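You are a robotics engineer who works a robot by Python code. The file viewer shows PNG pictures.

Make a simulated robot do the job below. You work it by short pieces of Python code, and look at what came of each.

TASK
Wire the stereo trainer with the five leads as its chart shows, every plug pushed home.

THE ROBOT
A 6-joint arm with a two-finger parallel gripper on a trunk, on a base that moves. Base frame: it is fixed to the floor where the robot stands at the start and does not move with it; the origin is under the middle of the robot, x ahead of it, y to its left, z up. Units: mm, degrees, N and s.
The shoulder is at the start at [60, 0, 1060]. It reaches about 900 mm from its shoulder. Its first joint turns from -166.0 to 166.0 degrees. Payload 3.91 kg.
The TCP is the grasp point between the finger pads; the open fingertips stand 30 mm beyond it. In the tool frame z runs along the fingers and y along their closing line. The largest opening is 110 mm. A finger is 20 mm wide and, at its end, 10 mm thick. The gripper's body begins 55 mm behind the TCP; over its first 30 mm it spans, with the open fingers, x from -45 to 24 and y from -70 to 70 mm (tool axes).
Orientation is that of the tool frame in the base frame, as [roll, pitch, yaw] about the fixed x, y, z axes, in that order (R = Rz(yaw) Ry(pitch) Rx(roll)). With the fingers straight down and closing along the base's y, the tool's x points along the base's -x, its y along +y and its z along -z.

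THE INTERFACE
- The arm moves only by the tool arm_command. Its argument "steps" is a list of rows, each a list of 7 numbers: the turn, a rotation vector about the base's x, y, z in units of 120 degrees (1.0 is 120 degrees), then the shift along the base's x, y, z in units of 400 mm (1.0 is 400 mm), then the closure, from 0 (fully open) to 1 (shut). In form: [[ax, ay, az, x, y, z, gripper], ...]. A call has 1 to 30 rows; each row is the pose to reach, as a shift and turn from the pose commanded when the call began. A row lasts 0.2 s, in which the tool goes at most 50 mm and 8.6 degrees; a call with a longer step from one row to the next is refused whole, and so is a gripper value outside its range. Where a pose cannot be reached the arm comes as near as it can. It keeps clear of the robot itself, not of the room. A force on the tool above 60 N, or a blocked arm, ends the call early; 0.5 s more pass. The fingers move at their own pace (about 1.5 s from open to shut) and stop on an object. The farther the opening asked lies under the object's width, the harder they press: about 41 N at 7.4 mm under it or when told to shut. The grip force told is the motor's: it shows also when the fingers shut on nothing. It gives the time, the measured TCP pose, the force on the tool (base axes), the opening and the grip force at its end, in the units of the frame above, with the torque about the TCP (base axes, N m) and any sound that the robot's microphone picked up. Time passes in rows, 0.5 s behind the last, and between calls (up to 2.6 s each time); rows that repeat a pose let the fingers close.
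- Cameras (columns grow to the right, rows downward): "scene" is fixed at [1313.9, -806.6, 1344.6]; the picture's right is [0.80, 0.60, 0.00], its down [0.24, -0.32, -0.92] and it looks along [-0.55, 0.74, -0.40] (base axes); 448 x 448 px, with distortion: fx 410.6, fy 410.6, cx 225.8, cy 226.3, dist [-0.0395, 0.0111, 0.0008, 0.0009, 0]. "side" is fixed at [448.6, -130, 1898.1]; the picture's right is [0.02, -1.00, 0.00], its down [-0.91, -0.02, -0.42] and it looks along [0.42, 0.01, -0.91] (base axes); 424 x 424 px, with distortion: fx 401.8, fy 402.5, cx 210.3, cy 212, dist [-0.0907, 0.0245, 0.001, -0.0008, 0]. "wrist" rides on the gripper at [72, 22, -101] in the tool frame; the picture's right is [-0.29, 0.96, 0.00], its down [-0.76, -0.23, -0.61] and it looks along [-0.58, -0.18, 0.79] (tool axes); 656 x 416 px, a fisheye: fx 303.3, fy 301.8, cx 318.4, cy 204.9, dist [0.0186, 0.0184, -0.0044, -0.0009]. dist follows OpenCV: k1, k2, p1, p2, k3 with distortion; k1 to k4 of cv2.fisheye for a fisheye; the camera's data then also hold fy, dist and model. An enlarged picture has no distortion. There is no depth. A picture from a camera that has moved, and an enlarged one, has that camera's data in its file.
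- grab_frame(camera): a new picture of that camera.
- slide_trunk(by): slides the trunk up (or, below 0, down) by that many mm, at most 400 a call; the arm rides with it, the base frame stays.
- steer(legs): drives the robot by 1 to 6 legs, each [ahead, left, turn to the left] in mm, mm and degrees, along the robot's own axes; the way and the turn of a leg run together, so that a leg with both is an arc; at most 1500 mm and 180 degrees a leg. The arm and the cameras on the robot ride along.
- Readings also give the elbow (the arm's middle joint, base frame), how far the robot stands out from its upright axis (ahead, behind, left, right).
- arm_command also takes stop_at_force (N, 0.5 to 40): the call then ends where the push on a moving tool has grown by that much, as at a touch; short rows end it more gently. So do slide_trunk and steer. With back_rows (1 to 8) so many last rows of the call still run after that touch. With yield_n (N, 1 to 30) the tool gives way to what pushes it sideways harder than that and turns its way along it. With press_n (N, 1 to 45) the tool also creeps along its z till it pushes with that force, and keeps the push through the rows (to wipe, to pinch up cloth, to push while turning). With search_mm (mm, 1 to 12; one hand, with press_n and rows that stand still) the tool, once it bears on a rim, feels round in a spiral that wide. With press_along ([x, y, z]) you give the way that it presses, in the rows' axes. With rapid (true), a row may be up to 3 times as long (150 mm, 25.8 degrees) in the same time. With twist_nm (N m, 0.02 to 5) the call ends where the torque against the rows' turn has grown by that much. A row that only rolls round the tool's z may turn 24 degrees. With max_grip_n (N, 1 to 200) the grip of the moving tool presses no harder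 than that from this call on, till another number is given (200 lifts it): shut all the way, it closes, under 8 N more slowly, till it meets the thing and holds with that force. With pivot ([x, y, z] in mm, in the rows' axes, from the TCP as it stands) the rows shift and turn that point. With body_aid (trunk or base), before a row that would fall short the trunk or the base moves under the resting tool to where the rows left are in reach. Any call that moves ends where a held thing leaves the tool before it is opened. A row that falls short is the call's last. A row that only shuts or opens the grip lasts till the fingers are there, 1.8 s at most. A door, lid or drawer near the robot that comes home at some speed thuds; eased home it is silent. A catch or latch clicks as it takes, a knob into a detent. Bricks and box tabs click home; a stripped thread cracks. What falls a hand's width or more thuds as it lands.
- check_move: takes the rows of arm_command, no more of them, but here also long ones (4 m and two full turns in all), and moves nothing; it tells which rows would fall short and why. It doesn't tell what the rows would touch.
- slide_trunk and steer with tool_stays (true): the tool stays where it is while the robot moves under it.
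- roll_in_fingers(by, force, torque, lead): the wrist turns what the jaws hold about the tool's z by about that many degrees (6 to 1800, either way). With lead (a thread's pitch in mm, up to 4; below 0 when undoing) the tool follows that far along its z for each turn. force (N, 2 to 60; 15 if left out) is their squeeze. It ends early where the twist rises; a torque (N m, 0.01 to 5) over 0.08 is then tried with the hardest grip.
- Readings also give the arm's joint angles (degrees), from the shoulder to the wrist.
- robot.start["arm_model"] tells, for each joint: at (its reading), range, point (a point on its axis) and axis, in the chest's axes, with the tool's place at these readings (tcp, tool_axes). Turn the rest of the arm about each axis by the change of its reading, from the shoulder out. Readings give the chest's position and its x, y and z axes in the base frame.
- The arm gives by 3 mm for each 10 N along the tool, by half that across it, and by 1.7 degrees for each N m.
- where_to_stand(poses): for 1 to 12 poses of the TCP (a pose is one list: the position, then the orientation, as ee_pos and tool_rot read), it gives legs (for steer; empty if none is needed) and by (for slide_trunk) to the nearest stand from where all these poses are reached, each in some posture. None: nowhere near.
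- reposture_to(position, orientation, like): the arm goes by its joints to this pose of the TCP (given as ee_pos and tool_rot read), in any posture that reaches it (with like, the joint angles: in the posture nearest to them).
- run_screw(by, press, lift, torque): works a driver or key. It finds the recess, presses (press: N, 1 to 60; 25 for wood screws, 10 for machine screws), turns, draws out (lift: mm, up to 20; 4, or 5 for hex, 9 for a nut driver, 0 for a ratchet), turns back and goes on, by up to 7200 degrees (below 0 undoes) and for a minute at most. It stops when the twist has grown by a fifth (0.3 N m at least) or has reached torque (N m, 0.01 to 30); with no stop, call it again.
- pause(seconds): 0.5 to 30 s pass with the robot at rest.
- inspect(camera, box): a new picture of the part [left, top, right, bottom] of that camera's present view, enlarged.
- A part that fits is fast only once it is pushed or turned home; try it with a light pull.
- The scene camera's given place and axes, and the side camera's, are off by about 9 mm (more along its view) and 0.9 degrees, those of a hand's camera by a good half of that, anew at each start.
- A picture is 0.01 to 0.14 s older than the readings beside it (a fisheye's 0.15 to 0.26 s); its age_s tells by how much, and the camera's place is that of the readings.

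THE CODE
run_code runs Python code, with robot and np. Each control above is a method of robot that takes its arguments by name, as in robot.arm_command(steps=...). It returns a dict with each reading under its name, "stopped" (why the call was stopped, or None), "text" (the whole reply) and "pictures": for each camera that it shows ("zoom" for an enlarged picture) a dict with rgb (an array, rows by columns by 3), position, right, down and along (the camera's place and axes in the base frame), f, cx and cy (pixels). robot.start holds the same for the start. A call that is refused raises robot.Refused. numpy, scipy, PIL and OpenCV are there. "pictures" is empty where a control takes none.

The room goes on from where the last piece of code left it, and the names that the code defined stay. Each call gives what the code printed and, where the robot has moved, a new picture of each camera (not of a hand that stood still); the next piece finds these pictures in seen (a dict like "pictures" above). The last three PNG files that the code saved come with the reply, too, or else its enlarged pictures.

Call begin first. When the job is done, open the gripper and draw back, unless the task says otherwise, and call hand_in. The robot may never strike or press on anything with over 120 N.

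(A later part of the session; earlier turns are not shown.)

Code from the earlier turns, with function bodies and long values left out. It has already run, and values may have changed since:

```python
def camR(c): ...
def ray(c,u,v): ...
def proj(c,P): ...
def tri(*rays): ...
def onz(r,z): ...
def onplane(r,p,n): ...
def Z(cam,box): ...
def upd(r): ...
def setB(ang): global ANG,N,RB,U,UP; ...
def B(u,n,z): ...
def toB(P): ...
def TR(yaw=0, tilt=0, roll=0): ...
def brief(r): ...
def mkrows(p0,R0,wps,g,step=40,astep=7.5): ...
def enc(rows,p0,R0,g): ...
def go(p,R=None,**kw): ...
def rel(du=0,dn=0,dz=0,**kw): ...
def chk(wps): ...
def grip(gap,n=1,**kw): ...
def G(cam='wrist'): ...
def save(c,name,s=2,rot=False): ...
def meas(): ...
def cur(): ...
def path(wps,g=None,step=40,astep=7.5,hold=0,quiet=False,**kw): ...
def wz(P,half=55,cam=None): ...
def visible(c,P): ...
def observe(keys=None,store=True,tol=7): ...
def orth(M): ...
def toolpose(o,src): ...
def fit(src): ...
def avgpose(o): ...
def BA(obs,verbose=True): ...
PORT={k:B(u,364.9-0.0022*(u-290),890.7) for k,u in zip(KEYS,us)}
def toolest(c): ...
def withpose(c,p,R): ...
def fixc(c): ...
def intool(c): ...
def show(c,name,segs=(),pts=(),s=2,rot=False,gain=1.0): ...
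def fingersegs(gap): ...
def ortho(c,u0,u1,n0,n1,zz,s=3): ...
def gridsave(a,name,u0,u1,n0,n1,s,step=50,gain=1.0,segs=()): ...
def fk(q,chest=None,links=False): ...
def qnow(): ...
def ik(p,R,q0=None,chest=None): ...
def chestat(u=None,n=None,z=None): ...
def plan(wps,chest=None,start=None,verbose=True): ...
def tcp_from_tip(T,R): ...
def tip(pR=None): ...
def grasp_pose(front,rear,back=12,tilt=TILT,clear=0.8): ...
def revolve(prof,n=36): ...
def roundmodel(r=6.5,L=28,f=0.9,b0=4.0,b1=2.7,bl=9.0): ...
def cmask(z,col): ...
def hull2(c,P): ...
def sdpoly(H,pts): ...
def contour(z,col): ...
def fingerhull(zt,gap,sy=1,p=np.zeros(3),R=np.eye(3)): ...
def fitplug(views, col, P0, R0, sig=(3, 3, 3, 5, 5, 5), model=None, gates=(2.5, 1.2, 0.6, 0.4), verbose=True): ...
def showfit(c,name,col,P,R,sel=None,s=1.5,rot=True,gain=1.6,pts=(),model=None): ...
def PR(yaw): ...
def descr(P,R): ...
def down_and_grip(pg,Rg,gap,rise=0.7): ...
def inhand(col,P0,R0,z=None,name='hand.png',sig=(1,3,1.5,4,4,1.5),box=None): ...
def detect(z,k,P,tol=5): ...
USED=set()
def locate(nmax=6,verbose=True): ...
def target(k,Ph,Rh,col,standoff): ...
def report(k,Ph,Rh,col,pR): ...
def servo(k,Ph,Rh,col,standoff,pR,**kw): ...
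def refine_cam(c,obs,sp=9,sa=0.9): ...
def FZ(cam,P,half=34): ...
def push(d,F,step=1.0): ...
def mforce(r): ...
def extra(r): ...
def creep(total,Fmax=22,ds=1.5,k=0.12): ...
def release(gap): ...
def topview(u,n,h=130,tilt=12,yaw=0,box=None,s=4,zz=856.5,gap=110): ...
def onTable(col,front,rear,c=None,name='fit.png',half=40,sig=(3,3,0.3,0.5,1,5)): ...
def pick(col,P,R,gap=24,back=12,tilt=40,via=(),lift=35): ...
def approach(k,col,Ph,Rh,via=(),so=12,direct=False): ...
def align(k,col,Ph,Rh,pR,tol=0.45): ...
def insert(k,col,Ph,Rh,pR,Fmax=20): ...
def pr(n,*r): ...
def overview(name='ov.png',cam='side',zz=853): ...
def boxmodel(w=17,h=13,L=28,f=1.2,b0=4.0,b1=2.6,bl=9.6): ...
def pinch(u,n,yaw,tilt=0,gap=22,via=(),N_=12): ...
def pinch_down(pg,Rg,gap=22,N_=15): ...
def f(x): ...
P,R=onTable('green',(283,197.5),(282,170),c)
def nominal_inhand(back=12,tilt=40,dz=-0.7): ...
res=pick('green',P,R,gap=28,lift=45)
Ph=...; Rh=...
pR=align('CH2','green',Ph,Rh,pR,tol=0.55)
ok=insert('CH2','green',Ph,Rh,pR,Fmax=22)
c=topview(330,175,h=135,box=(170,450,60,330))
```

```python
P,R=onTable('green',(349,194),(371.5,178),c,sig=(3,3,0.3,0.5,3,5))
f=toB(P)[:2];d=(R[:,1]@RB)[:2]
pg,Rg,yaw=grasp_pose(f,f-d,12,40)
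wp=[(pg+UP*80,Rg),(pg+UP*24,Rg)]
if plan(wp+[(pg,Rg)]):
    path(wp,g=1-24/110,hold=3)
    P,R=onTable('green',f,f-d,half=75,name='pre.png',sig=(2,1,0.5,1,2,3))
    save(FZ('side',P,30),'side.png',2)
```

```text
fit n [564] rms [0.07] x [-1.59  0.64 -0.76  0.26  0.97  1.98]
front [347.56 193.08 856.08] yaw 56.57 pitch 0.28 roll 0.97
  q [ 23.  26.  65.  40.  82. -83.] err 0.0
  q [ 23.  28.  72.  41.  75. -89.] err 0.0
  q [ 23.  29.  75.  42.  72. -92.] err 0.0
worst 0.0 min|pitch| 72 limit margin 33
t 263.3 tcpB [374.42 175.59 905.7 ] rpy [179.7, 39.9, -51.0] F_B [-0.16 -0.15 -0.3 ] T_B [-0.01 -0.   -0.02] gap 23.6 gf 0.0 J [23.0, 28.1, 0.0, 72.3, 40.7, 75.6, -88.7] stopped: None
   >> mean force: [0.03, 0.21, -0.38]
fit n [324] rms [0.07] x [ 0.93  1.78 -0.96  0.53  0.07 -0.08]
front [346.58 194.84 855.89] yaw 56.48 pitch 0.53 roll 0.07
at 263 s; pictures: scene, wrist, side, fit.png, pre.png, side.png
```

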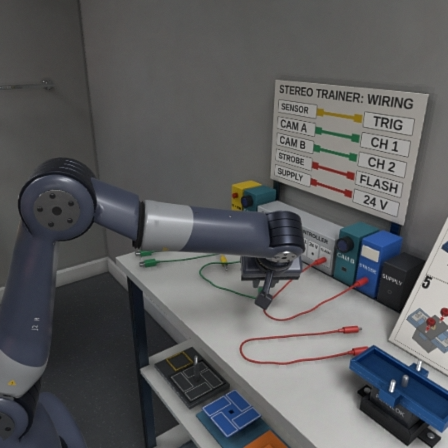

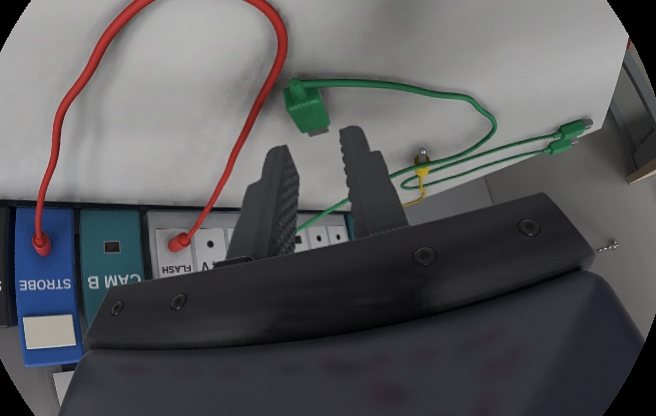

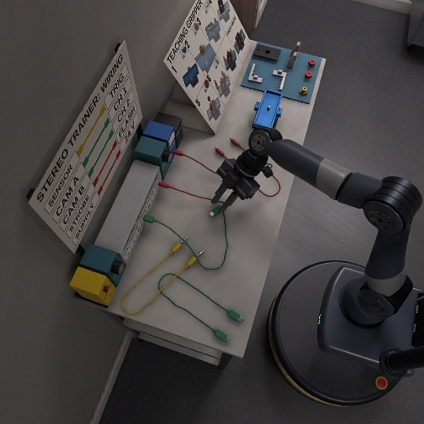

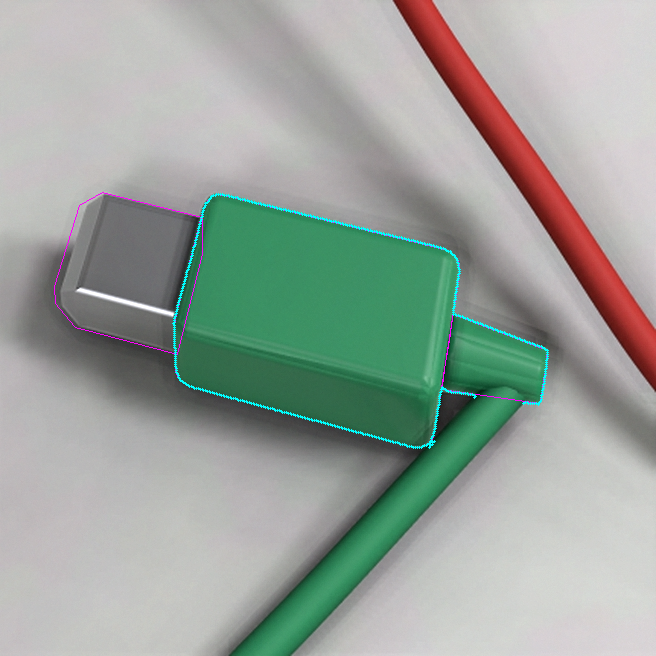

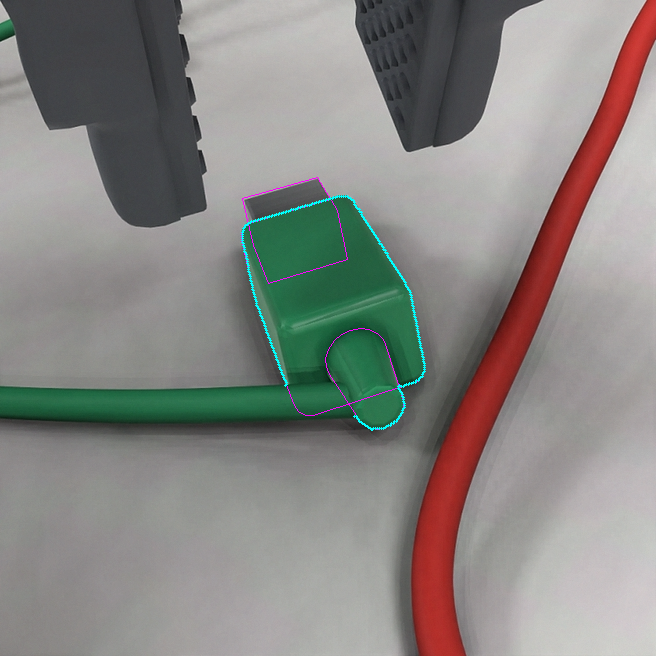

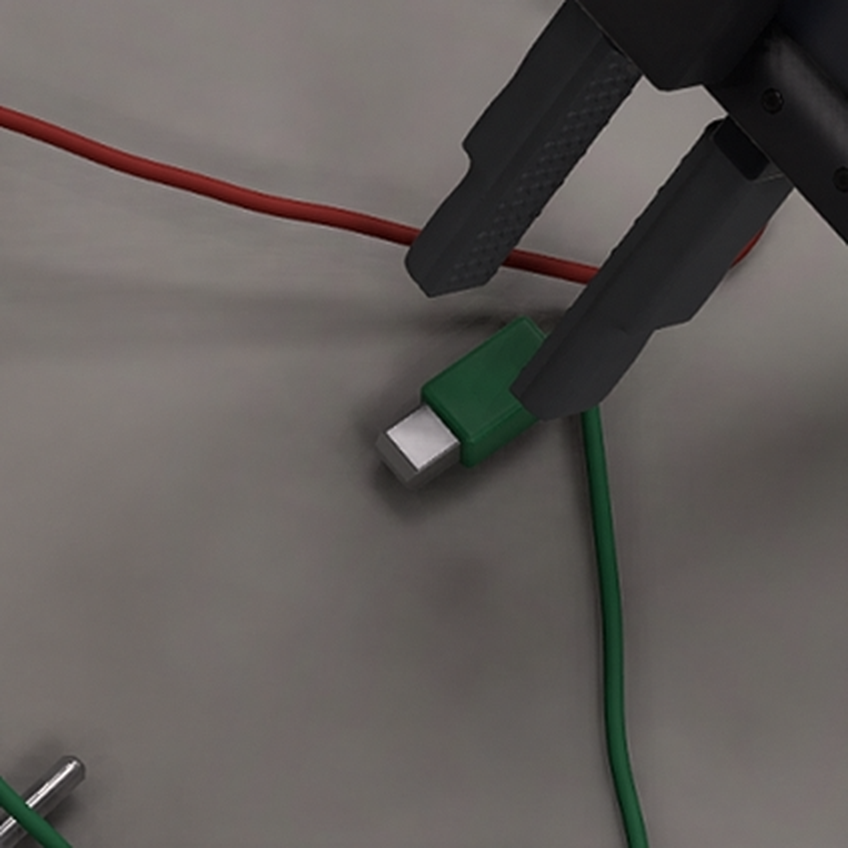

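```python
print(USED)
r=upd(robot.pause(seconds=0.5));brief(r)
print('cmd',toB(cur()[0]),descr(P,R))
f=toB(P)[:2];d=(R[:,1]@RB)[:2]
pg,Rg,yaw=grasp_pose(f,f-d,12,40)
if np.linalg.norm(meas()[0]-(pg+UP*24))<6 and down_and_grip(pg,Rg,24):
    rel(dz=50,step=10,hold=2)
    Pn,Rn_=nominal_inhand(12,40)
    Ph,Rh=inhand('green',Pn,Rn_,sig=(0.5,1,0.3,0.3,1,0.3))
```

```text
{'CH2', 'FLASH', 'STROBE'}
t 263.8 tcpB [374.42 175.59 905.8 ] rpy [179.7, 39.9, -51.1] F_B [-0.15 -1.2  -0.8 ] T_B [-0.01  0.03  0.03] gap 23.6 gf 0.1 J [23.0, 28.1, 0.0, 72.3, 40.7, 75.6, -88.6] stopped: None
   >> mean force: [-0.07, 0.0, -0.16]
cmd [373.66 175.84 904.21] front [346.58 194.84 855.89] yaw 56.48 pitch 0.53 roll 0.07
t 267.1 tcpB [373.72 176.83 880.  ] rpy [179.5, 39.9, -51.1] F_B [-0.67 -0.52  0.6 ] T_B [-0.01 -0.   -0.01] gap 23.6 gf 0.1 J [22.8, 29.4, 0.0, 74.9, 41.5, 72.6, -91.2] stopped: stopped in row 8: the force on the tool changed by as much as was asked; the commanded pose now lies on the row's line, as far along as the tool got
   >> stopped in row 8: the force on the tool changed by as much as was asked; the commanded pose now lies on the row's line, as far along as the tool got
low corner [363.96 183.05 850.57]
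t 268.7 tcpB [373.95 177.12 880.7 ] rpy [179.6, 39.9, -51.1] F_B [0.93 0.39 0.4 ] T_B [-0.02 -0.03 -0.01] gap 15.6 gf 40.9 J [22.8, 29.3, 0.0, 74.9, 41.4, 72.6, -91.2] stopped: None
   >> mean force: [-0.03, -0.14, 0.42]
t 270.3 tcpB [373.08 176.22 930.7 ] rpy [179.6, 39.9, -51.1] F_B [ 0.02 -0.73  0.3 ] T_B [-0.02 -0.02 -0.01] gap 15.6 gf 41.0 J [22.8, 27.2, 0.0, 69.2, 40.1, 78.6, -85.8] stopped: None
   >> mean force: [-0.04, -0.3, 0.45]
fit n [264] rms [0.1] x [ 0.06 -0.09 -0.59  1.02 -0.11 -0.01]
at 270 s; pictures: scene, wrist, side, hand.png
```

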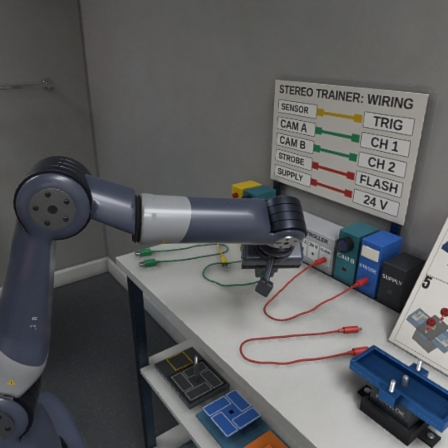

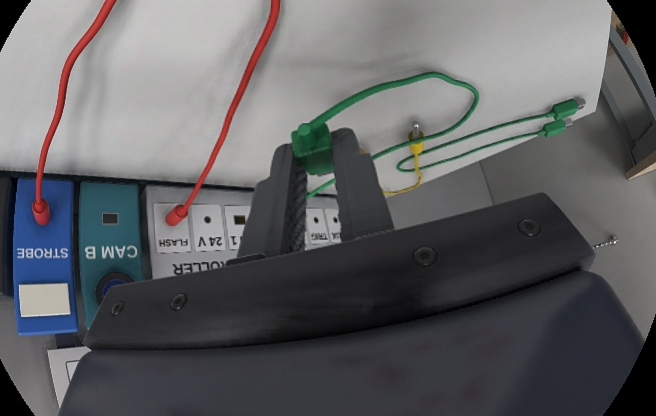

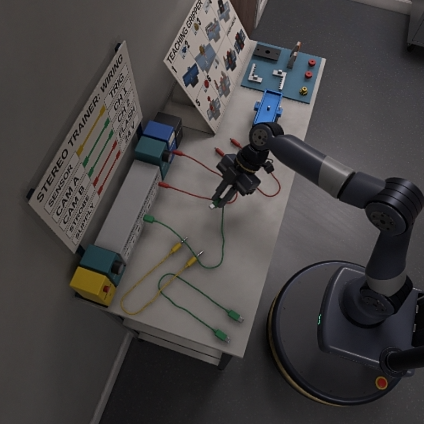

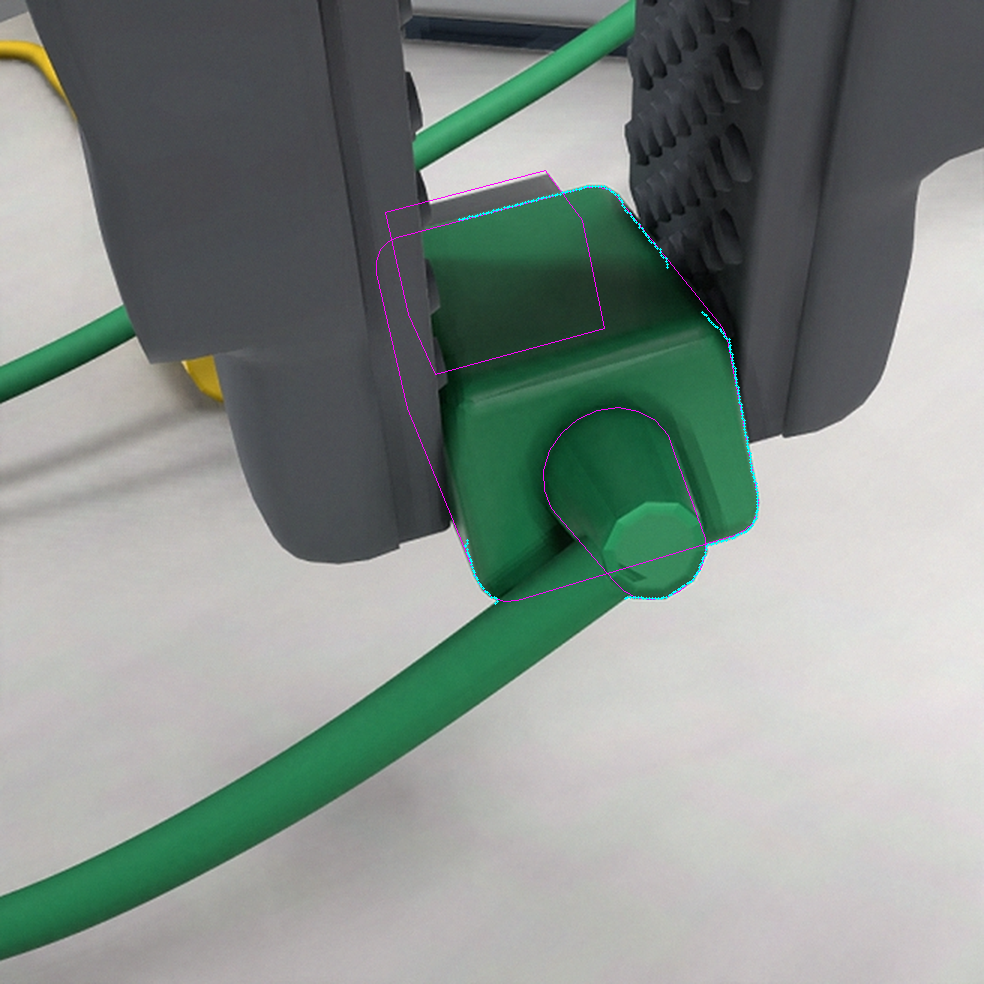

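```python
pt,Rt=target('CAMB',Ph,Rh,'green',12)
via=[(B(390,180,945),TR(25,40)),(pt-N*70+UP*22,Rt)]
pR=approach('CAMB','green',Ph,Rh,via=via)
ok=None
if pR:
    Ph,Rh=inhand('green',Pn,Rn_,sig=(0.5,1,0.3,0.3,1,0.3))
    pR=align('CAMB','green',Ph,Rh,pR,tol=0.6)
if pR:
    ok=insert('CAMB','green',Ph,Rh,pR,Fmax=22);print('snap',ok)
save(FZ('side',PORT['CAMB']-N*10+UP*20),'side.png',2)
```

```text
q [ 20.  18.  79.  33.  57. -57.] err 0.0
  q [ 16.  25.  71.  14.  47. -22.] err 0.0
  q [ 14.  34.  61.  12.  48. -20.] err 0.0
  q [ 14.  36.  58.  12.  48. -19.] err 0.0
worst 0.0 min|pitch| 47 limit margin 47
t 274.4 tcpB [426.9  308.09 914.8 ] rpy [179.9, 39.0, -107.6] F_B [-0.97  0.43  0.  ] T_B [ 0.01  0.   -0.02] gap 15.6 gf 41.2 J [13.9, 36.1, 0.0, 58.2, 11.9, 48.0, -18.8] stopped: None
   >> mean force: [0.23, 0.16, 0.04]
locate ['24V', 'SUPPLY', 'CH1'] rms 0.002 corr [-0.46  0.1   0.23] [0.02 0.08 0.04]
CAMB pin tip - port (u,n,z) [ -0.8  -12.06   0.29] | body front [ -0.85 -25.56   0.26]  yaw -0.21 pitch 0.12 roll 0.02
fit n [252] rms [0.09] x [-0.09 -1.13 -0.23  0.78 -0.16 -0.  ]
CAMB pin tip - port (u,n,z) [ 0.12 -2.75 -0.25] | body front [  0.07 -16.25  -0.2 ]  yaw -0.22 pitch -0.20 roll -0.03
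CAMB pin tip - port (u,n,z) [ 0.12 -2.75 -0.25] | body front [  0.07 -16.25  -0.2 ]  yaw -0.22 pitch -0.20 roll -0.03
F [-0.68  0.08  0.38] []
  +3.0 tip [428.38 344.85 892.42] F [-1.25 -3.56  0.19] gap 15.6 []
  +6.0 tip [427.92 347.3  891.02] F [-0.   -3.43 -0.25] gap 15.6 []
  +7.5 tip [427.78 348.37 891.69] F [ 0.1  -5.45  0.47] gap 15.6 []
  +9.0 tip [427.27 348.31 890.79] F [-0.14 -7.27 -0.15] gap 15.6 []
  +10.5 tip [427.93 350.22 891.06] F [  0.06 -10.85  -0.83] gap 15.6 []
  +12.0 tip [427.73 352.01 891.19] F [ 0.09 -9.38 -0.8 ] gap 15.6 []
  +13.5 tip [427.22 351.99 891.42] F [-0.69 -9.02 -0.2 ] gap 15.6 ['heard: snap']
  +15.0 tip [427.16 352.28 891.42] F [-0.24 -9.19  0.07] gap 15.6 []
  +16.5 tip [428.36 353.22 891.06] F [  0.3  -13.16  -0.05] gap 15.6 []
  +18.0 tip [428.48 353.22 891.16] F [ -1.16 -19.11  -0.14] gap 15.6 []
CAMB pin tip - port (u,n,z) [ 0.15 13.93  0.01] | body front [0.09 0.43 0.3 ]  yaw -0.26 pitch -1.22 roll -0.01
snap True
at 290 s; pictures: scene, wrist, side, hand.png, side.png
```

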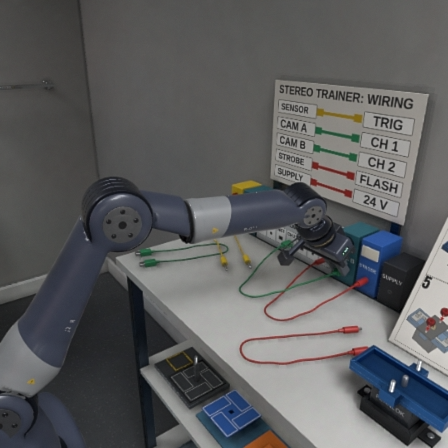

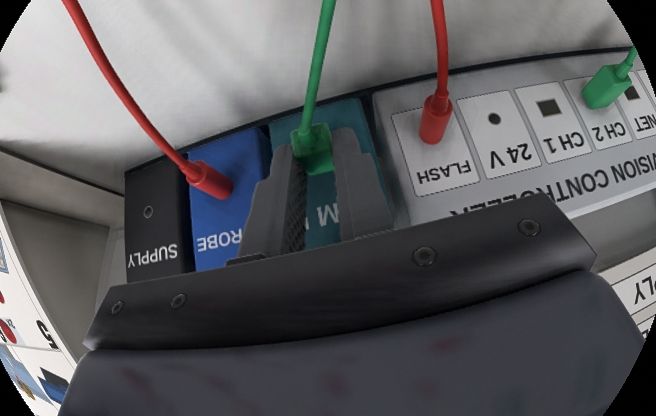

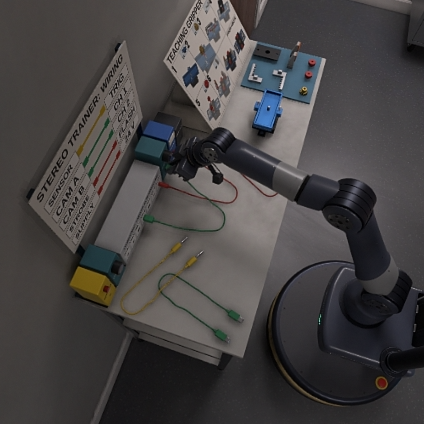

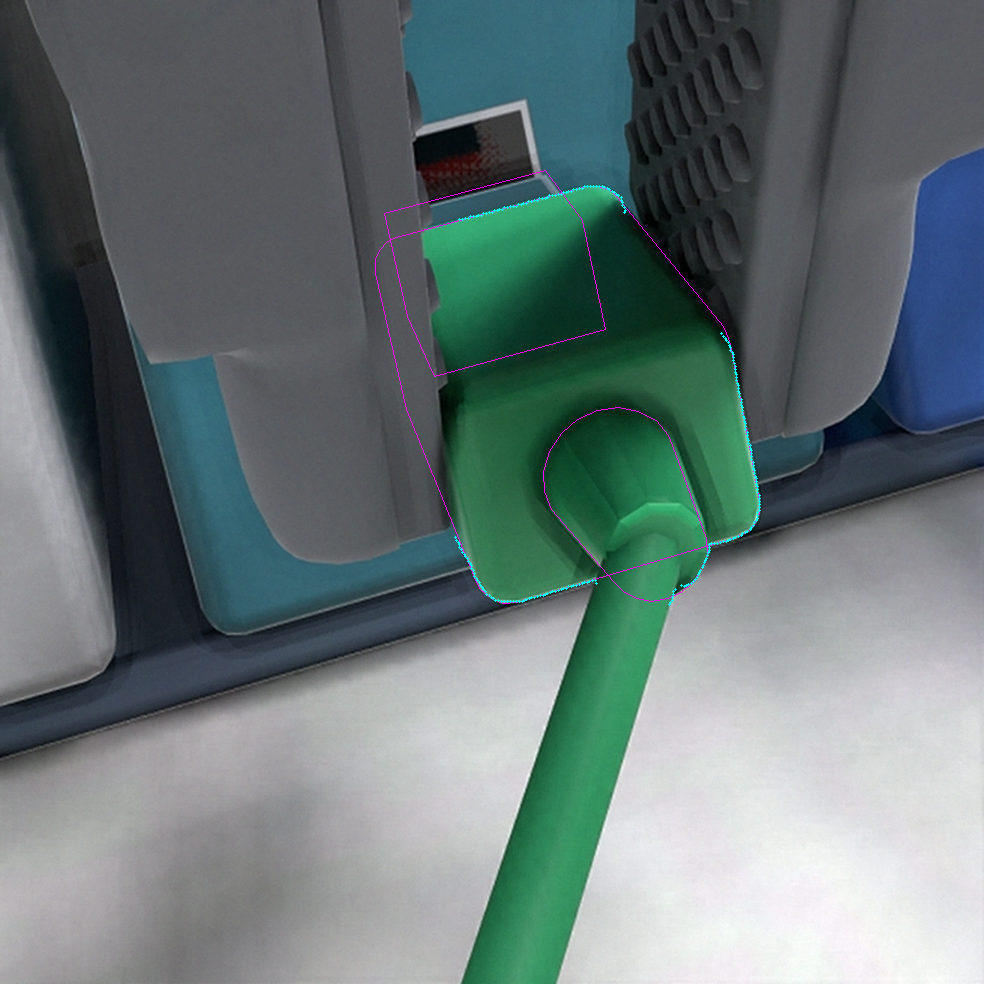

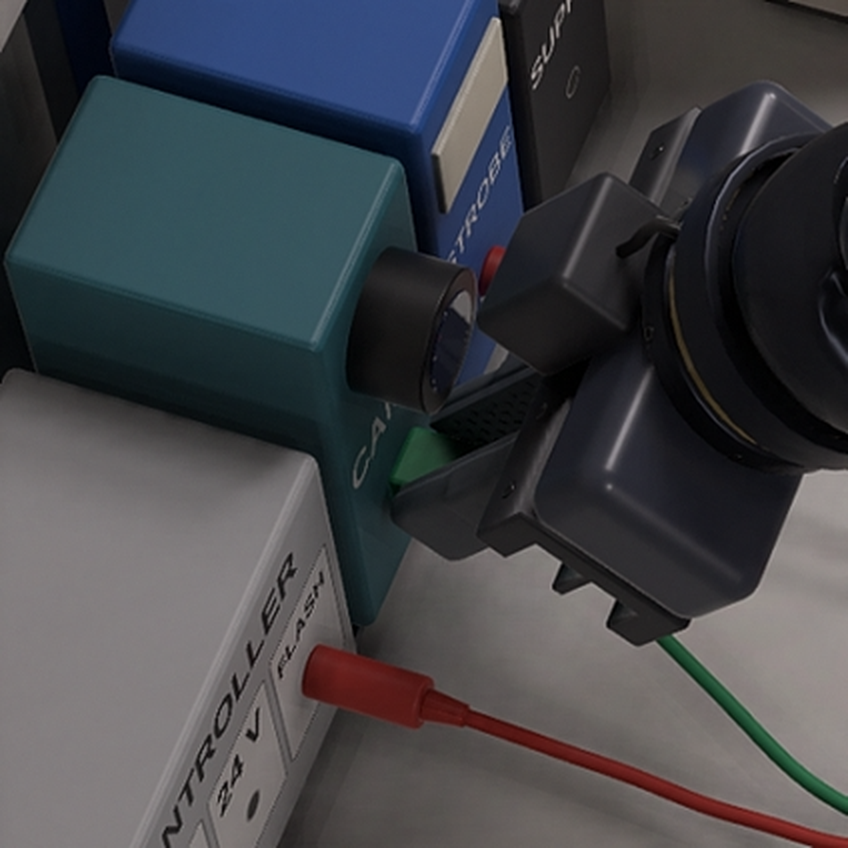

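```python
release(24);USED.add('CAMB')
c=topview(530,220,h=140,tilt=20,box=(400,660,120,340))
P,R=onTable('red',(557.5,251),(544,227),c)
res=pick('red',P,R,gap=24,lift=50)
```

```text
unload [-0.4  -5.89 -1.9 ]
  unload [ 1.03 -0.75 -0.56]
t 293.0 tcpB [428.66 335.03 914.2 ] rpy [-179.9, 38.8, -107.0] F_B [0.83 0.36 0.  ] T_B [-0.03 -0.02  0.  ] gap 23.7 gf 0.0 J [13.3, 40.7, 0.0, 50.8, 11.1, 50.9, -17.8] stopped: None
   >> mean force: [0.46, -0.32, -0.36]
t 295.6 tcpB [427.59 304.85 960.3 ] rpy [179.9, 39.0, -107.1] F_B [-0.7  -0.43  0.6 ] T_B [ 0.01 -0.02  0.05] gap 23.7 gf 0.0 J [14.2, 35.0, 0.0, 52.3, 11.2, 55.1, -17.8] stopped: None
worst 0.0 min|pitch| 71 limit margin 28
fit n [467] rms [0.07] x [-0.59 -0.61  1.66  1.03 -0.11  0.32]
front [556.69 250.75 858.11] yaw -29.04 pitch 1.03 roll -0.11
  q [22. 27. 67. -6. 47. 10.] err 0.0
  q [22. 29. 73. -7. 39. 11.] err 0.0
  q [22. 30. 75. -8. 36. 12.] err 0.0
worst 0.0 min|pitch| 36 limit margin 50
fit n [422] rms [0.06] x [-0.87 -0.76  0.17  0.87  0.37  0.21]
front [555.55 250.51 856.62] yaw -28.83 pitch 0.87 roll 0.37
t 302.5 tcpB [539.05 221.73 879.2 ] rpy [-179.7, 40.1, -135.9] F_B [-0.52  0.99  1.7 ] T_B [0.15 0.04 0.02] gap 24.3 gf 0.3 J [21.8, 29.4, 0.0, 75.2, -7.7, 35.9, 11.4] stopped: stopped in row 9: the force on the tool changed by as much as was asked; the commanded pose now lies on the row's line, as far along as the tool got
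   >> stopped in row 9: the force on the tool changed by as much as was asked; the commanded pose now lies on the row's line, as far along as the tool got
low corner [544.78 231.91 849.81]
t 304.1 tcpB [539.23 222.83 880.6 ] rpy [-179.8, 39.8, -136.0] F_B [-0.43  0.7  -0.2 ] T_B [-0.02 -0.02  0.03] gap 11.5 gf 40.7 J [21.8, 29.3, 0.0, 75.1, -7.7, 36.1, 11.4] stopped: None
   >> mean force: [0.43, -0.01, 0.04]
t 305.7 tcpB [539.22 222.2  930.5 ] rpy [-179.8, 39.8, -136.0] F_B [-0.17 -0.79 -0.1 ] T_B [ 0.    0.02 -0.01] gap 11.5 gf 40.9 J [21.8, 27.2, 0.0, 69.4, -6.5, 43.9, 9.8] stopped: None
   >> mean force: [0.02, -0.45, 0.1]
fit n [214] rms [0.13] x [-0.28  1.62 -0.11  1.3   0.3   0.67]
at 306 s; pictures: scene, wrist, side, fit.png, pre.png, hand.png
```

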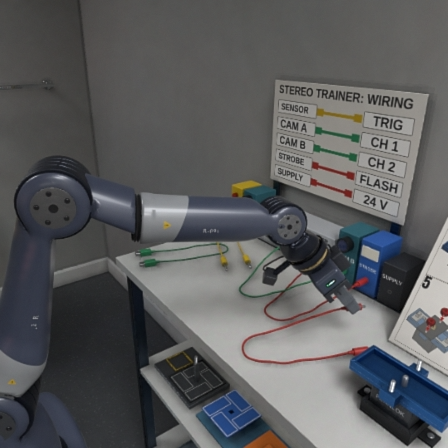

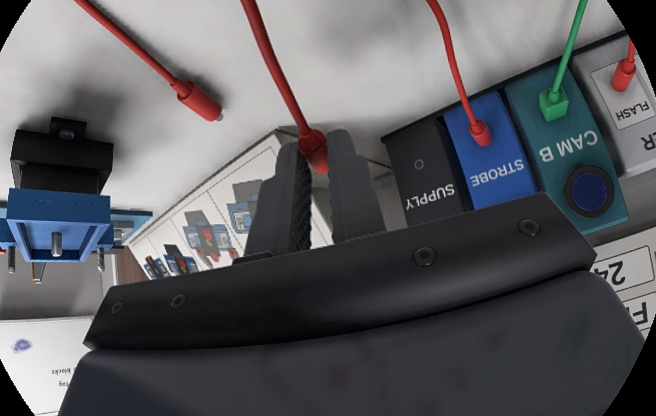

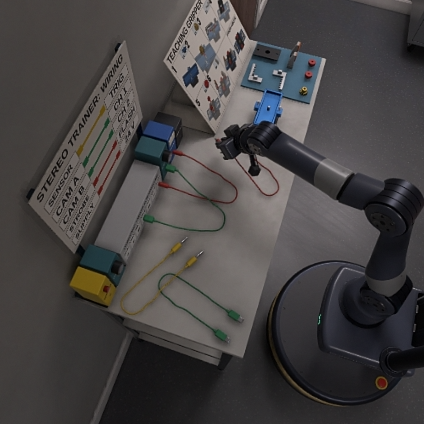

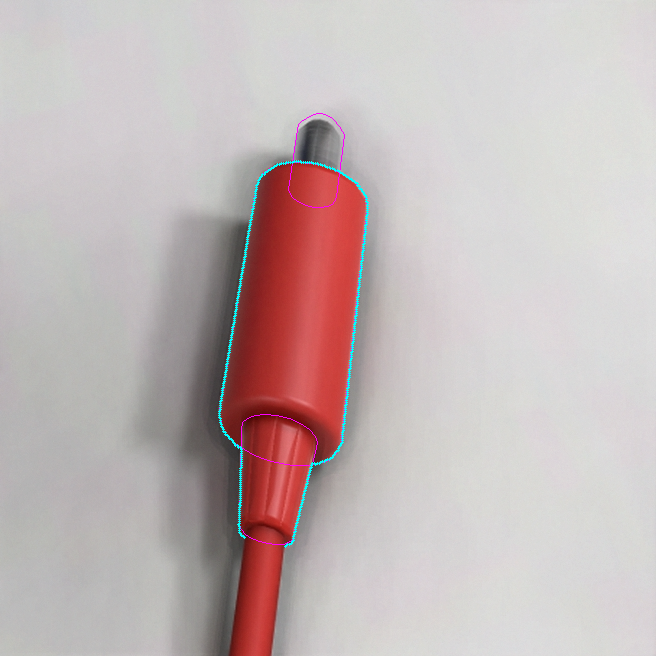

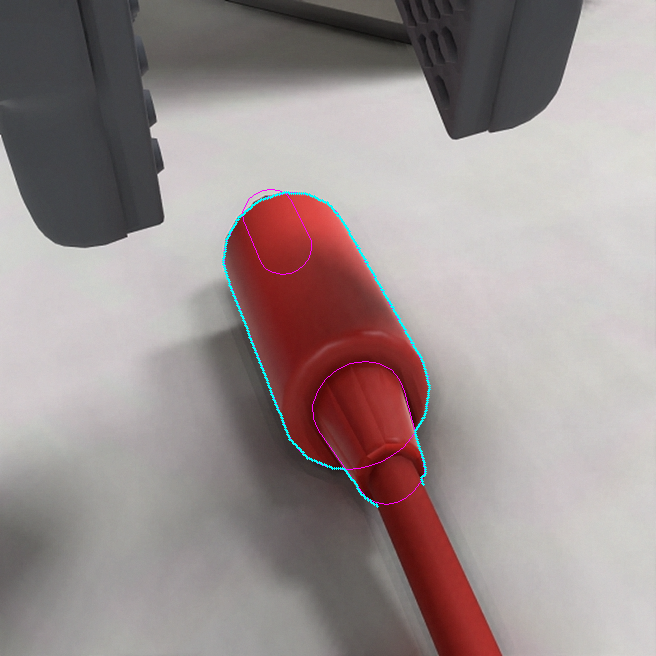

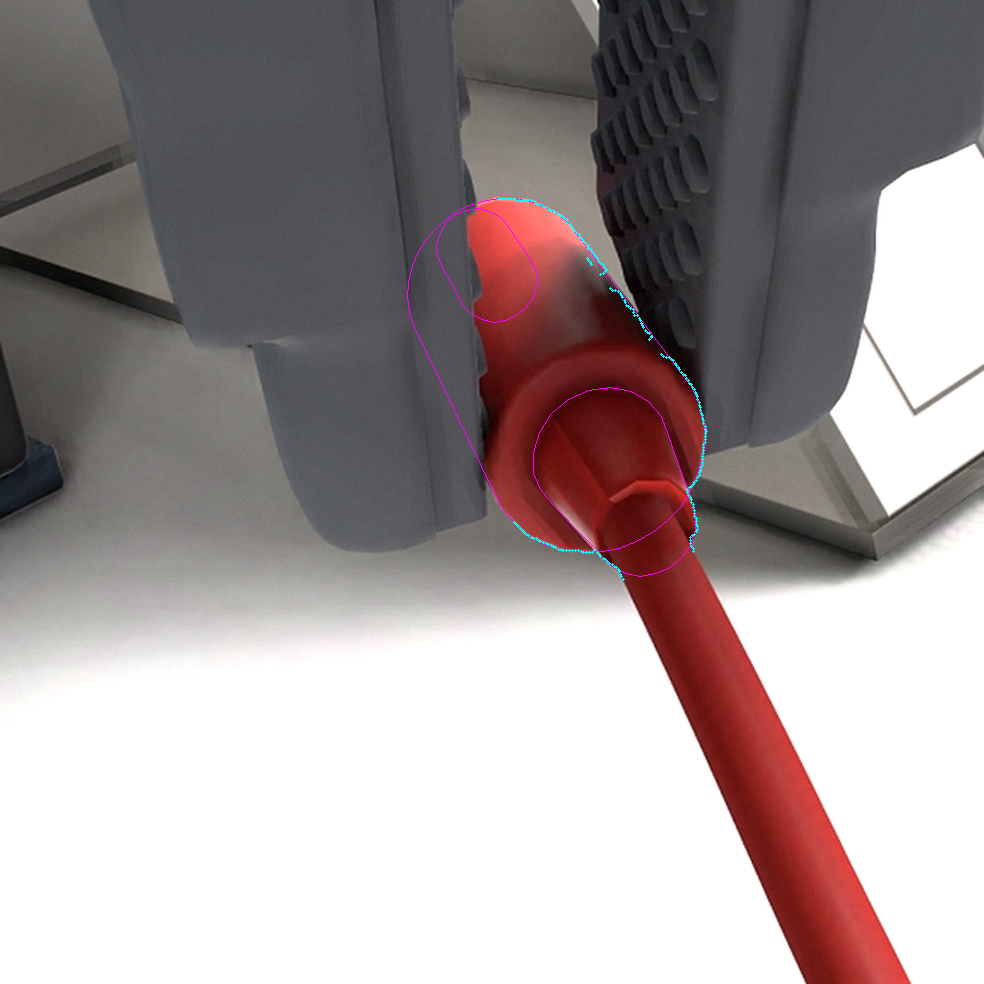

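```python
Ph,Rh=res;Pn,Rn_=nominal_inhand(12,40)
pt,Rt=target('24V',Ph,Rh,'red',12)
via=[(B(510,225,965),TR(-15,40)),(B(380,245,970),Rt),(pt-N*35+UP*35,Rt)]
pR=approach('24V','red',Ph,Rh,via=via)
ok=None
if pR:
    Ph,Rh=inhand('red',Pn,Rn_,sig=(0.5,1,0.3,0.3,1,0.3))
    pR=align('24V','red',Ph,Rh,pR,tol=0.5)
if pR:
    ok=insert('24V','red',Ph,Rh,pR,Fmax=22);print('snap',ok)
save(FZ('side',PORT['24V']-N*10),'side.png',2)
```

```text
q [ 22.  25.  67.   6.  49. -10.] err 0.0
  q [ 10.  23.  67.   7.  51. -12.] err 0.0
  q [ 4. 28. 65.  3. 49. -4.] err 0.0
  q [ 3. 32. 64.  3. 45. -4.] err 0.0
  q [ 3. 34. 61.  2. 46. -4.] err 0.0
worst 0.0 min|pitch| 45 limit margin 59
t 309.5 tcpB [335.38 312.05 915.1 ] rpy [-179.9, 38.6, -108.0] F_B [ 0.87  0.58 -1.  ] T_B [0.04 0.   0.  ] gap 11.5 gf 41.4 J [3.6, 34.7, 0.0, 60.1, 2.6, 46.6, -4.3] stopped: None
   >> mean force: [0.13, -0.03, -0.38]
locate ['CH1', 'NET', 'TRIG', 'AUX', 'SUPPLY'] rms 0.041 corr [-0.22 -0.    0.56] [0.04 0.09 0.08]
24V pin tip - port (u,n,z) [ 0.33 -9.71  0.89] | body front [  0.34 -19.21   0.9 ]  yaw 0.03 pitch -0.08 roll 0.33
fit n [211] rms [0.14] x [-0.13  2.62 -0.45  1.82  0.48  0.69]
24V pin tip - port (u,n,z) [-0.18 -5.05 -0.33] | body front [ -0.26 -14.55  -0.31]  yaw -0.50 pitch -0.13 roll 0.80
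24V pin tip - port (u,n,z) [-0.18 -5.05 -0.33] | body front [ -0.26 -14.55  -0.31]  yaw -0.50 pitch -0.13 roll 0.80
F [-0.03 -1.56  1.38] []
  +3.0 tip [333.81 345.78 892.09] F [-0.94 -4.48  1.34] gap 11.5 []
  +4.5 tip [332.93 346.21 891.4 ] F [-0.39 -6.28  1.42] gap 11.5 []
  +6.0 tip [333.29 346.1  890.46] F [-1.35 -8.25  0.96] gap 11.5 []
  +7.5 tip [333.21 345.68 892.13] F [ -0.4  -10.4    0.63] gap 11.5 []
  +9.0 tip [333.94 349.05 891.93] F [-0.86 -9.3  -0.05] gap 11.5 []
  +10.5 tip [333.46 350.57 891.23] F [-1.3  -8.67  0.04] gap 11.5 ['heard: snap']
  +12.0 tip [333.35 350.9  891.27] F [  0.34 -11.56   0.04] gap 11.5 []
  +13.5 tip [334.01 351.12 891.6 ] F [ -0.49 -16.6   -0.02] gap 11.5 []
  +14.5 tip [334.13 351.12 891.6 ] F [  0.67 -18.63   0.12] gap 11.5 []
24V pin tip - port (u,n,z) [-0.07 10.9   0.01] | body front [-0.14  1.4   0.17]  yaw -0.39 pitch -0.98 roll 0.42
snap True
at 324 s; pictures: scene, wrist, side, hand.png, side.png
```

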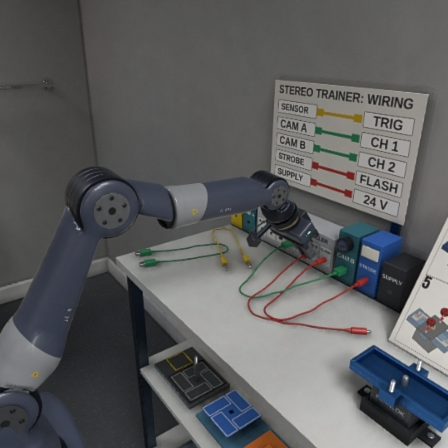

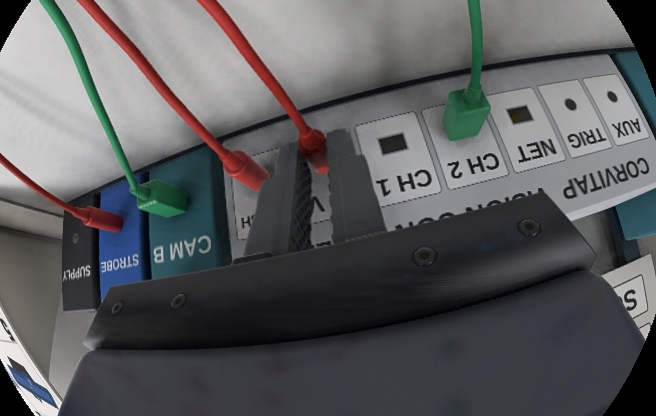

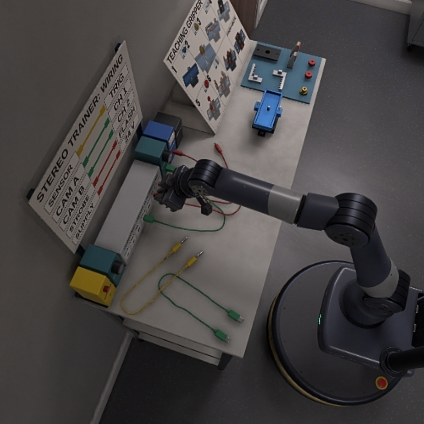

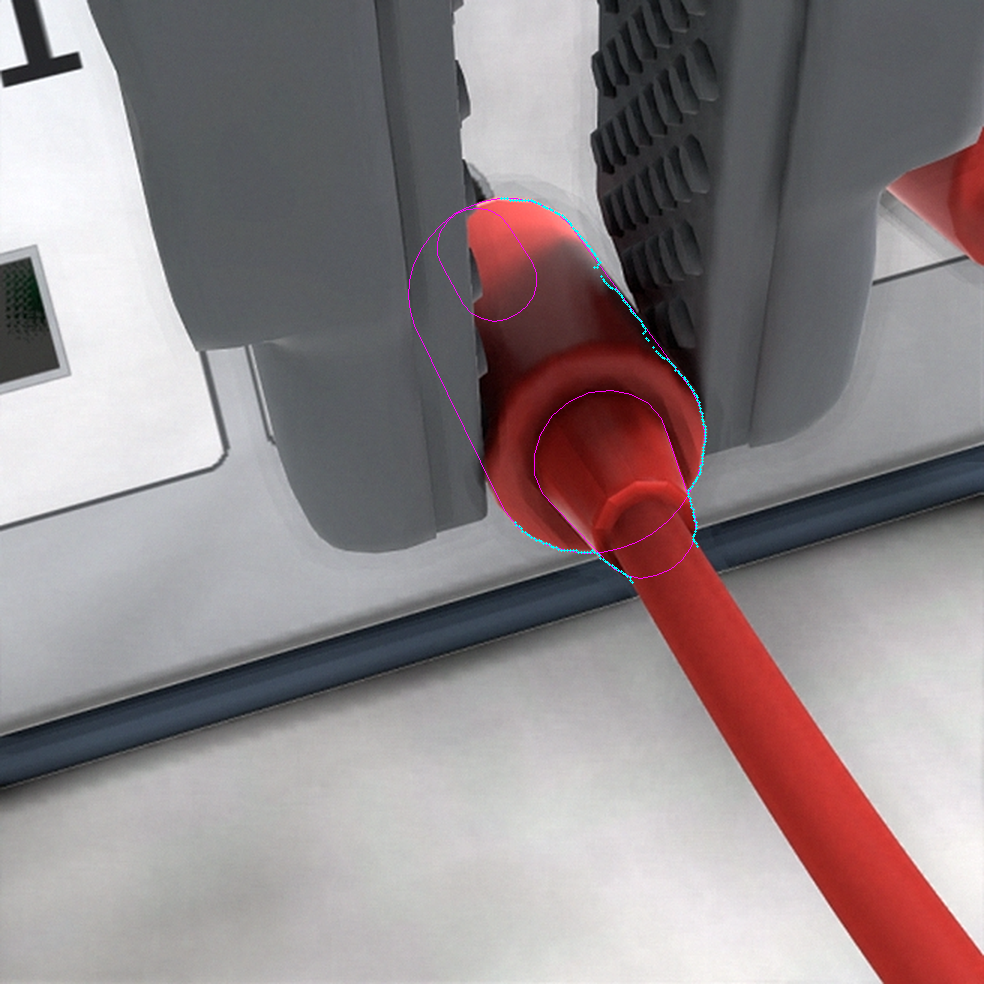

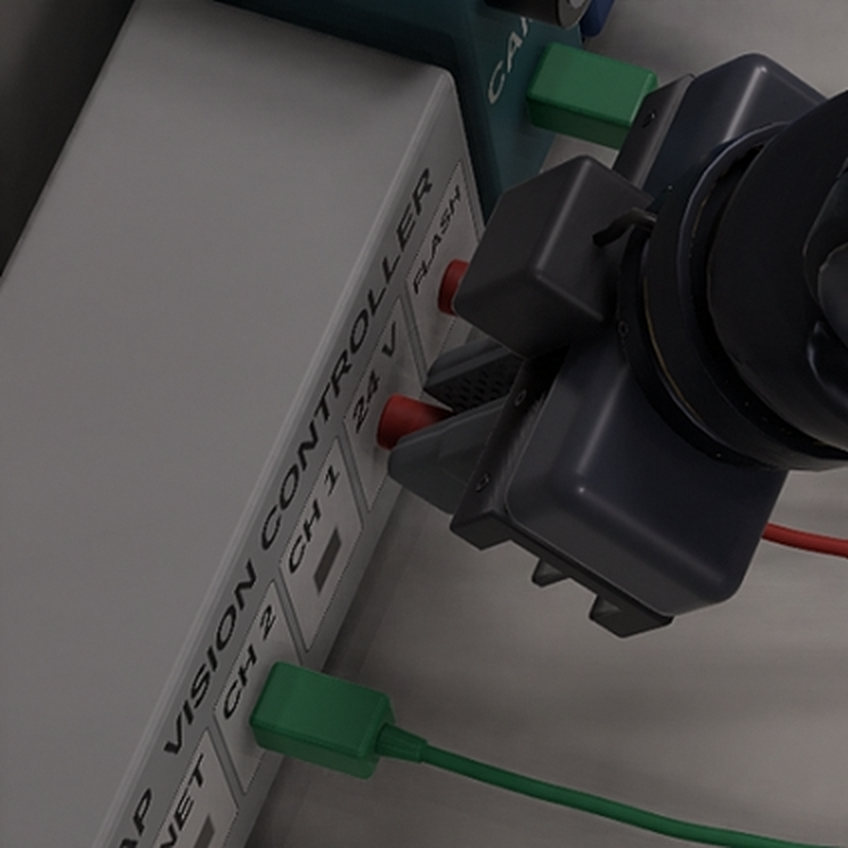

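```python
release(20);USED.add('24V')
go(B(420,240,1000),TR(0,30),quiet=True)
c=topview(530,220,h=140,tilt=20,box=(380,660,120,350))
```

```text
unload [ 0.94 -5.7  -0.03]
  unload [ 0.61 -2.77  0.13]
  unload [ 2.38 -0.44 -0.52]
t 328.4 tcpB [332.63 331.62 916.3 ] rpy [-179.7, 38.1, -108.5] F_B [-0.47  0.17  0.  ] T_B [ 0.01  0.   -0.03] gap 20.3 gf 0.0 J [3.1, 38.0, 0.0, 54.7, 1.5, 49.2, -2.7] stopped: None
   >> mean force: [0.39, -0.16, -0.22]
t 331.2 tcpB [332.29 301.77 961.2 ] rpy [-179.7, 38.1, -108.5] F_B [ 0.2   0.38 -0.3 ] T_B [ 0.01 -0.03 -0.03] gap 20.3 gf 0.0 J [3.4, 32.1, 0.0, 56.0, 1.6, 53.7, -2.9] stopped: None
worst 0.0 min|pitch| 78 limit margin 28
at 334 s; pictures: scene, wrist, side, o.png
```

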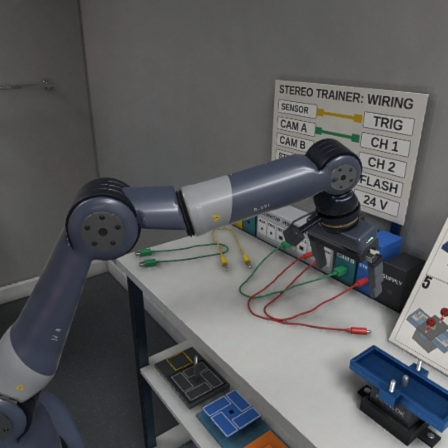

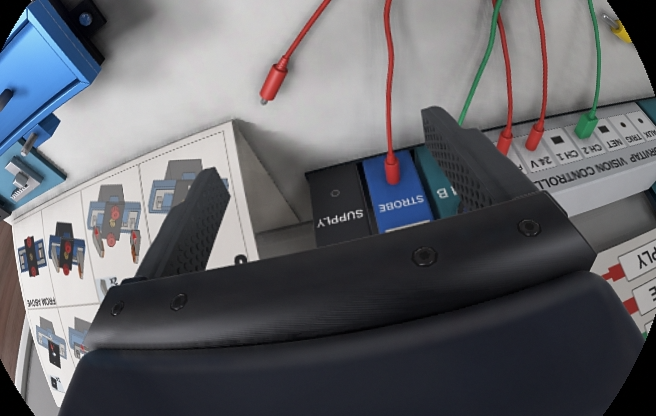

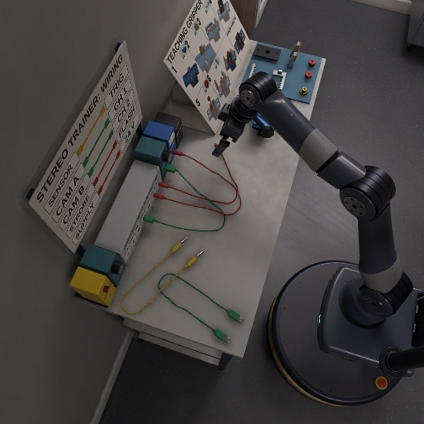

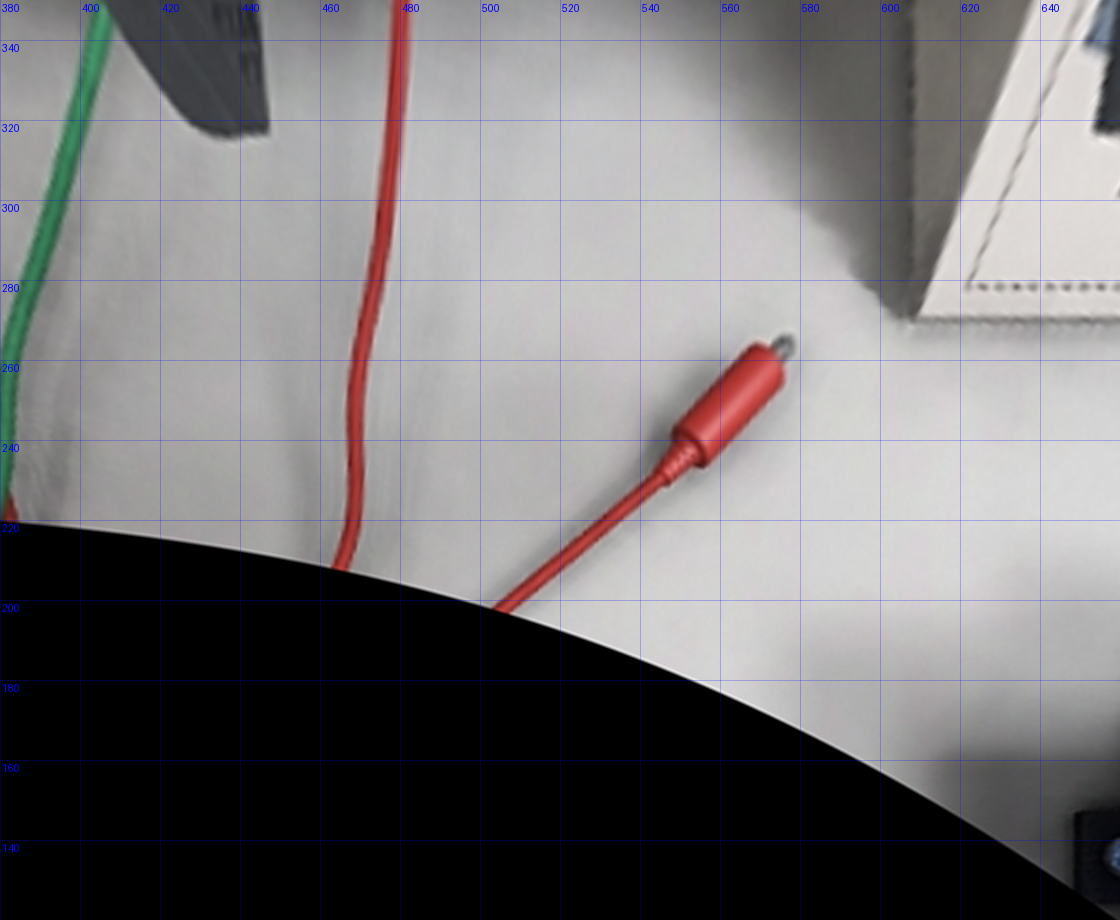

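```python
P,R=onTable('red',(571,258.5),(552,238),c)
res=pick('red',P,R,gap=24,lift=40)
if res:
    Ph,Rh=res
    pt,Rt=target('SUPPLY',Ph,Rh,'red',12)
    via=[(B(535,240,930),TR(-20,40)),(pt-N*50+UP*8,Rt)]
    pR=approach('SUPPLY','red',Ph,Rh,via=via)
    save(FZ('scene',PORT['SUPPLY']+UP*40-N*20,55),'scene.png',2)
```

```text
fit n [468] rms [0.08] x [-0.21  0.6   0.34  2.43  2.1  -0.86]
front [571.26 259.08 856.79] yaw -43.73 pitch 2.41 roll 2.12
  q [ 19.  31.  60. -20.  53.  32.] err 0.0
  q [ 19.  32.  67. -22.  46.  35.] err 0.0
  q [ 19.  33.  69. -23.  43.  37.] err 0.0
worst 0.0 min|pitch| 43 limit margin 43
fit n [432] rms [0.1] x [-0.24 -1.84  1.62  1.   -0.    0.74]
front [569.81 257.92 858.07] yaw -43.00 pitch 1.00 roll -0.01
t 339.9 tcpB [547.95 236.55 879.6 ] rpy [179.9, 39.8, -150.6] F_B [0.43 0.97 0.8 ] T_B [ 0.06 -0.02 -0.02] gap 24.2 gf 0.1 J [18.6, 33.1, 0.0, 69.3, -22.9, 42.6, 36.6] stopped: stopped in row 8: the force on the tool changed by as much as was asked; the commanded pose now lies on the row's line, as far along as the tool got
   >> stopped in row 8: the force on the tool changed by as much as was asked; the commanded pose now lies on the row's line, as far along as the tool got
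low corner [555.81 244.97 850.15]
t 341.6 tcpB [548.42 234.7  879.9 ] rpy [180.0, 39.6, -150.0] F_B [ 0.57 -0.14 -0.6 ] T_B [-0.01 -0.03 -0.02] gap 11.0 gf 40.9 J [18.7, 32.9, 0.0, 69.6, -22.5, 42.5, 35.8] stopped: None
   >> mean force: [-0.01, -0.07, 0.03]
t 342.9 tcpB [548.67 234.57 919.2 ] rpy [-180.0, 39.7, -150.1] F_B [-0.67 -0.21  1.1 ] T_B [0.03 0.05 0.  ] gap 11.0 gf 41.1 J [18.7, 31.3, 0.0, 65.1, -20.2, 48.2, 32.6] stopped: None
   >> mean force: [0.31, -0.48, 0.14]
fit n [218] rms [0.1] x [ 0.14  1.1   0.29  1.6  -0.03 -0.11]
  q [23. 29. 66.  3. 45. -5.] err 0.0
  q [ 28.  36.  57.  21.  54. -35.] err 0.0
  q [ 26.  42.  49.  19.  56. -32.] err 0.0
  q [ 25.  44.  45.  19.  57. -31.] err 0.0
worst 0.0 min|pitch| 45 limit margin 43
t 346.2 tcpB [543.4  310.65 914.  ] rpy [-179.9, 38.6, -107.1] F_B [ 0.69 -0.2  -0.2 ] T_B [-0.   -0.02 -0.02] gap 11.0 gf 40.7 J [25.4, 43.9, 0.0, 45.5, 18.9, 56.3, -31.4] stopped: None
   >> mean force: [-0.23, 0.22, -0.37]
locate [] rms None corr [0. 0. 0.] [0. 0. 0.]
SUPPLY pin tip - port (u,n,z) [  0.55 -12.06  -0.68] | body front [  0.55 -21.56  -0.71]  yaw -0.00 pitch 0.19 roll -0.14
at 346 s; pictures: scene, wrist, side, pre.png, hand.png, scene.png
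```

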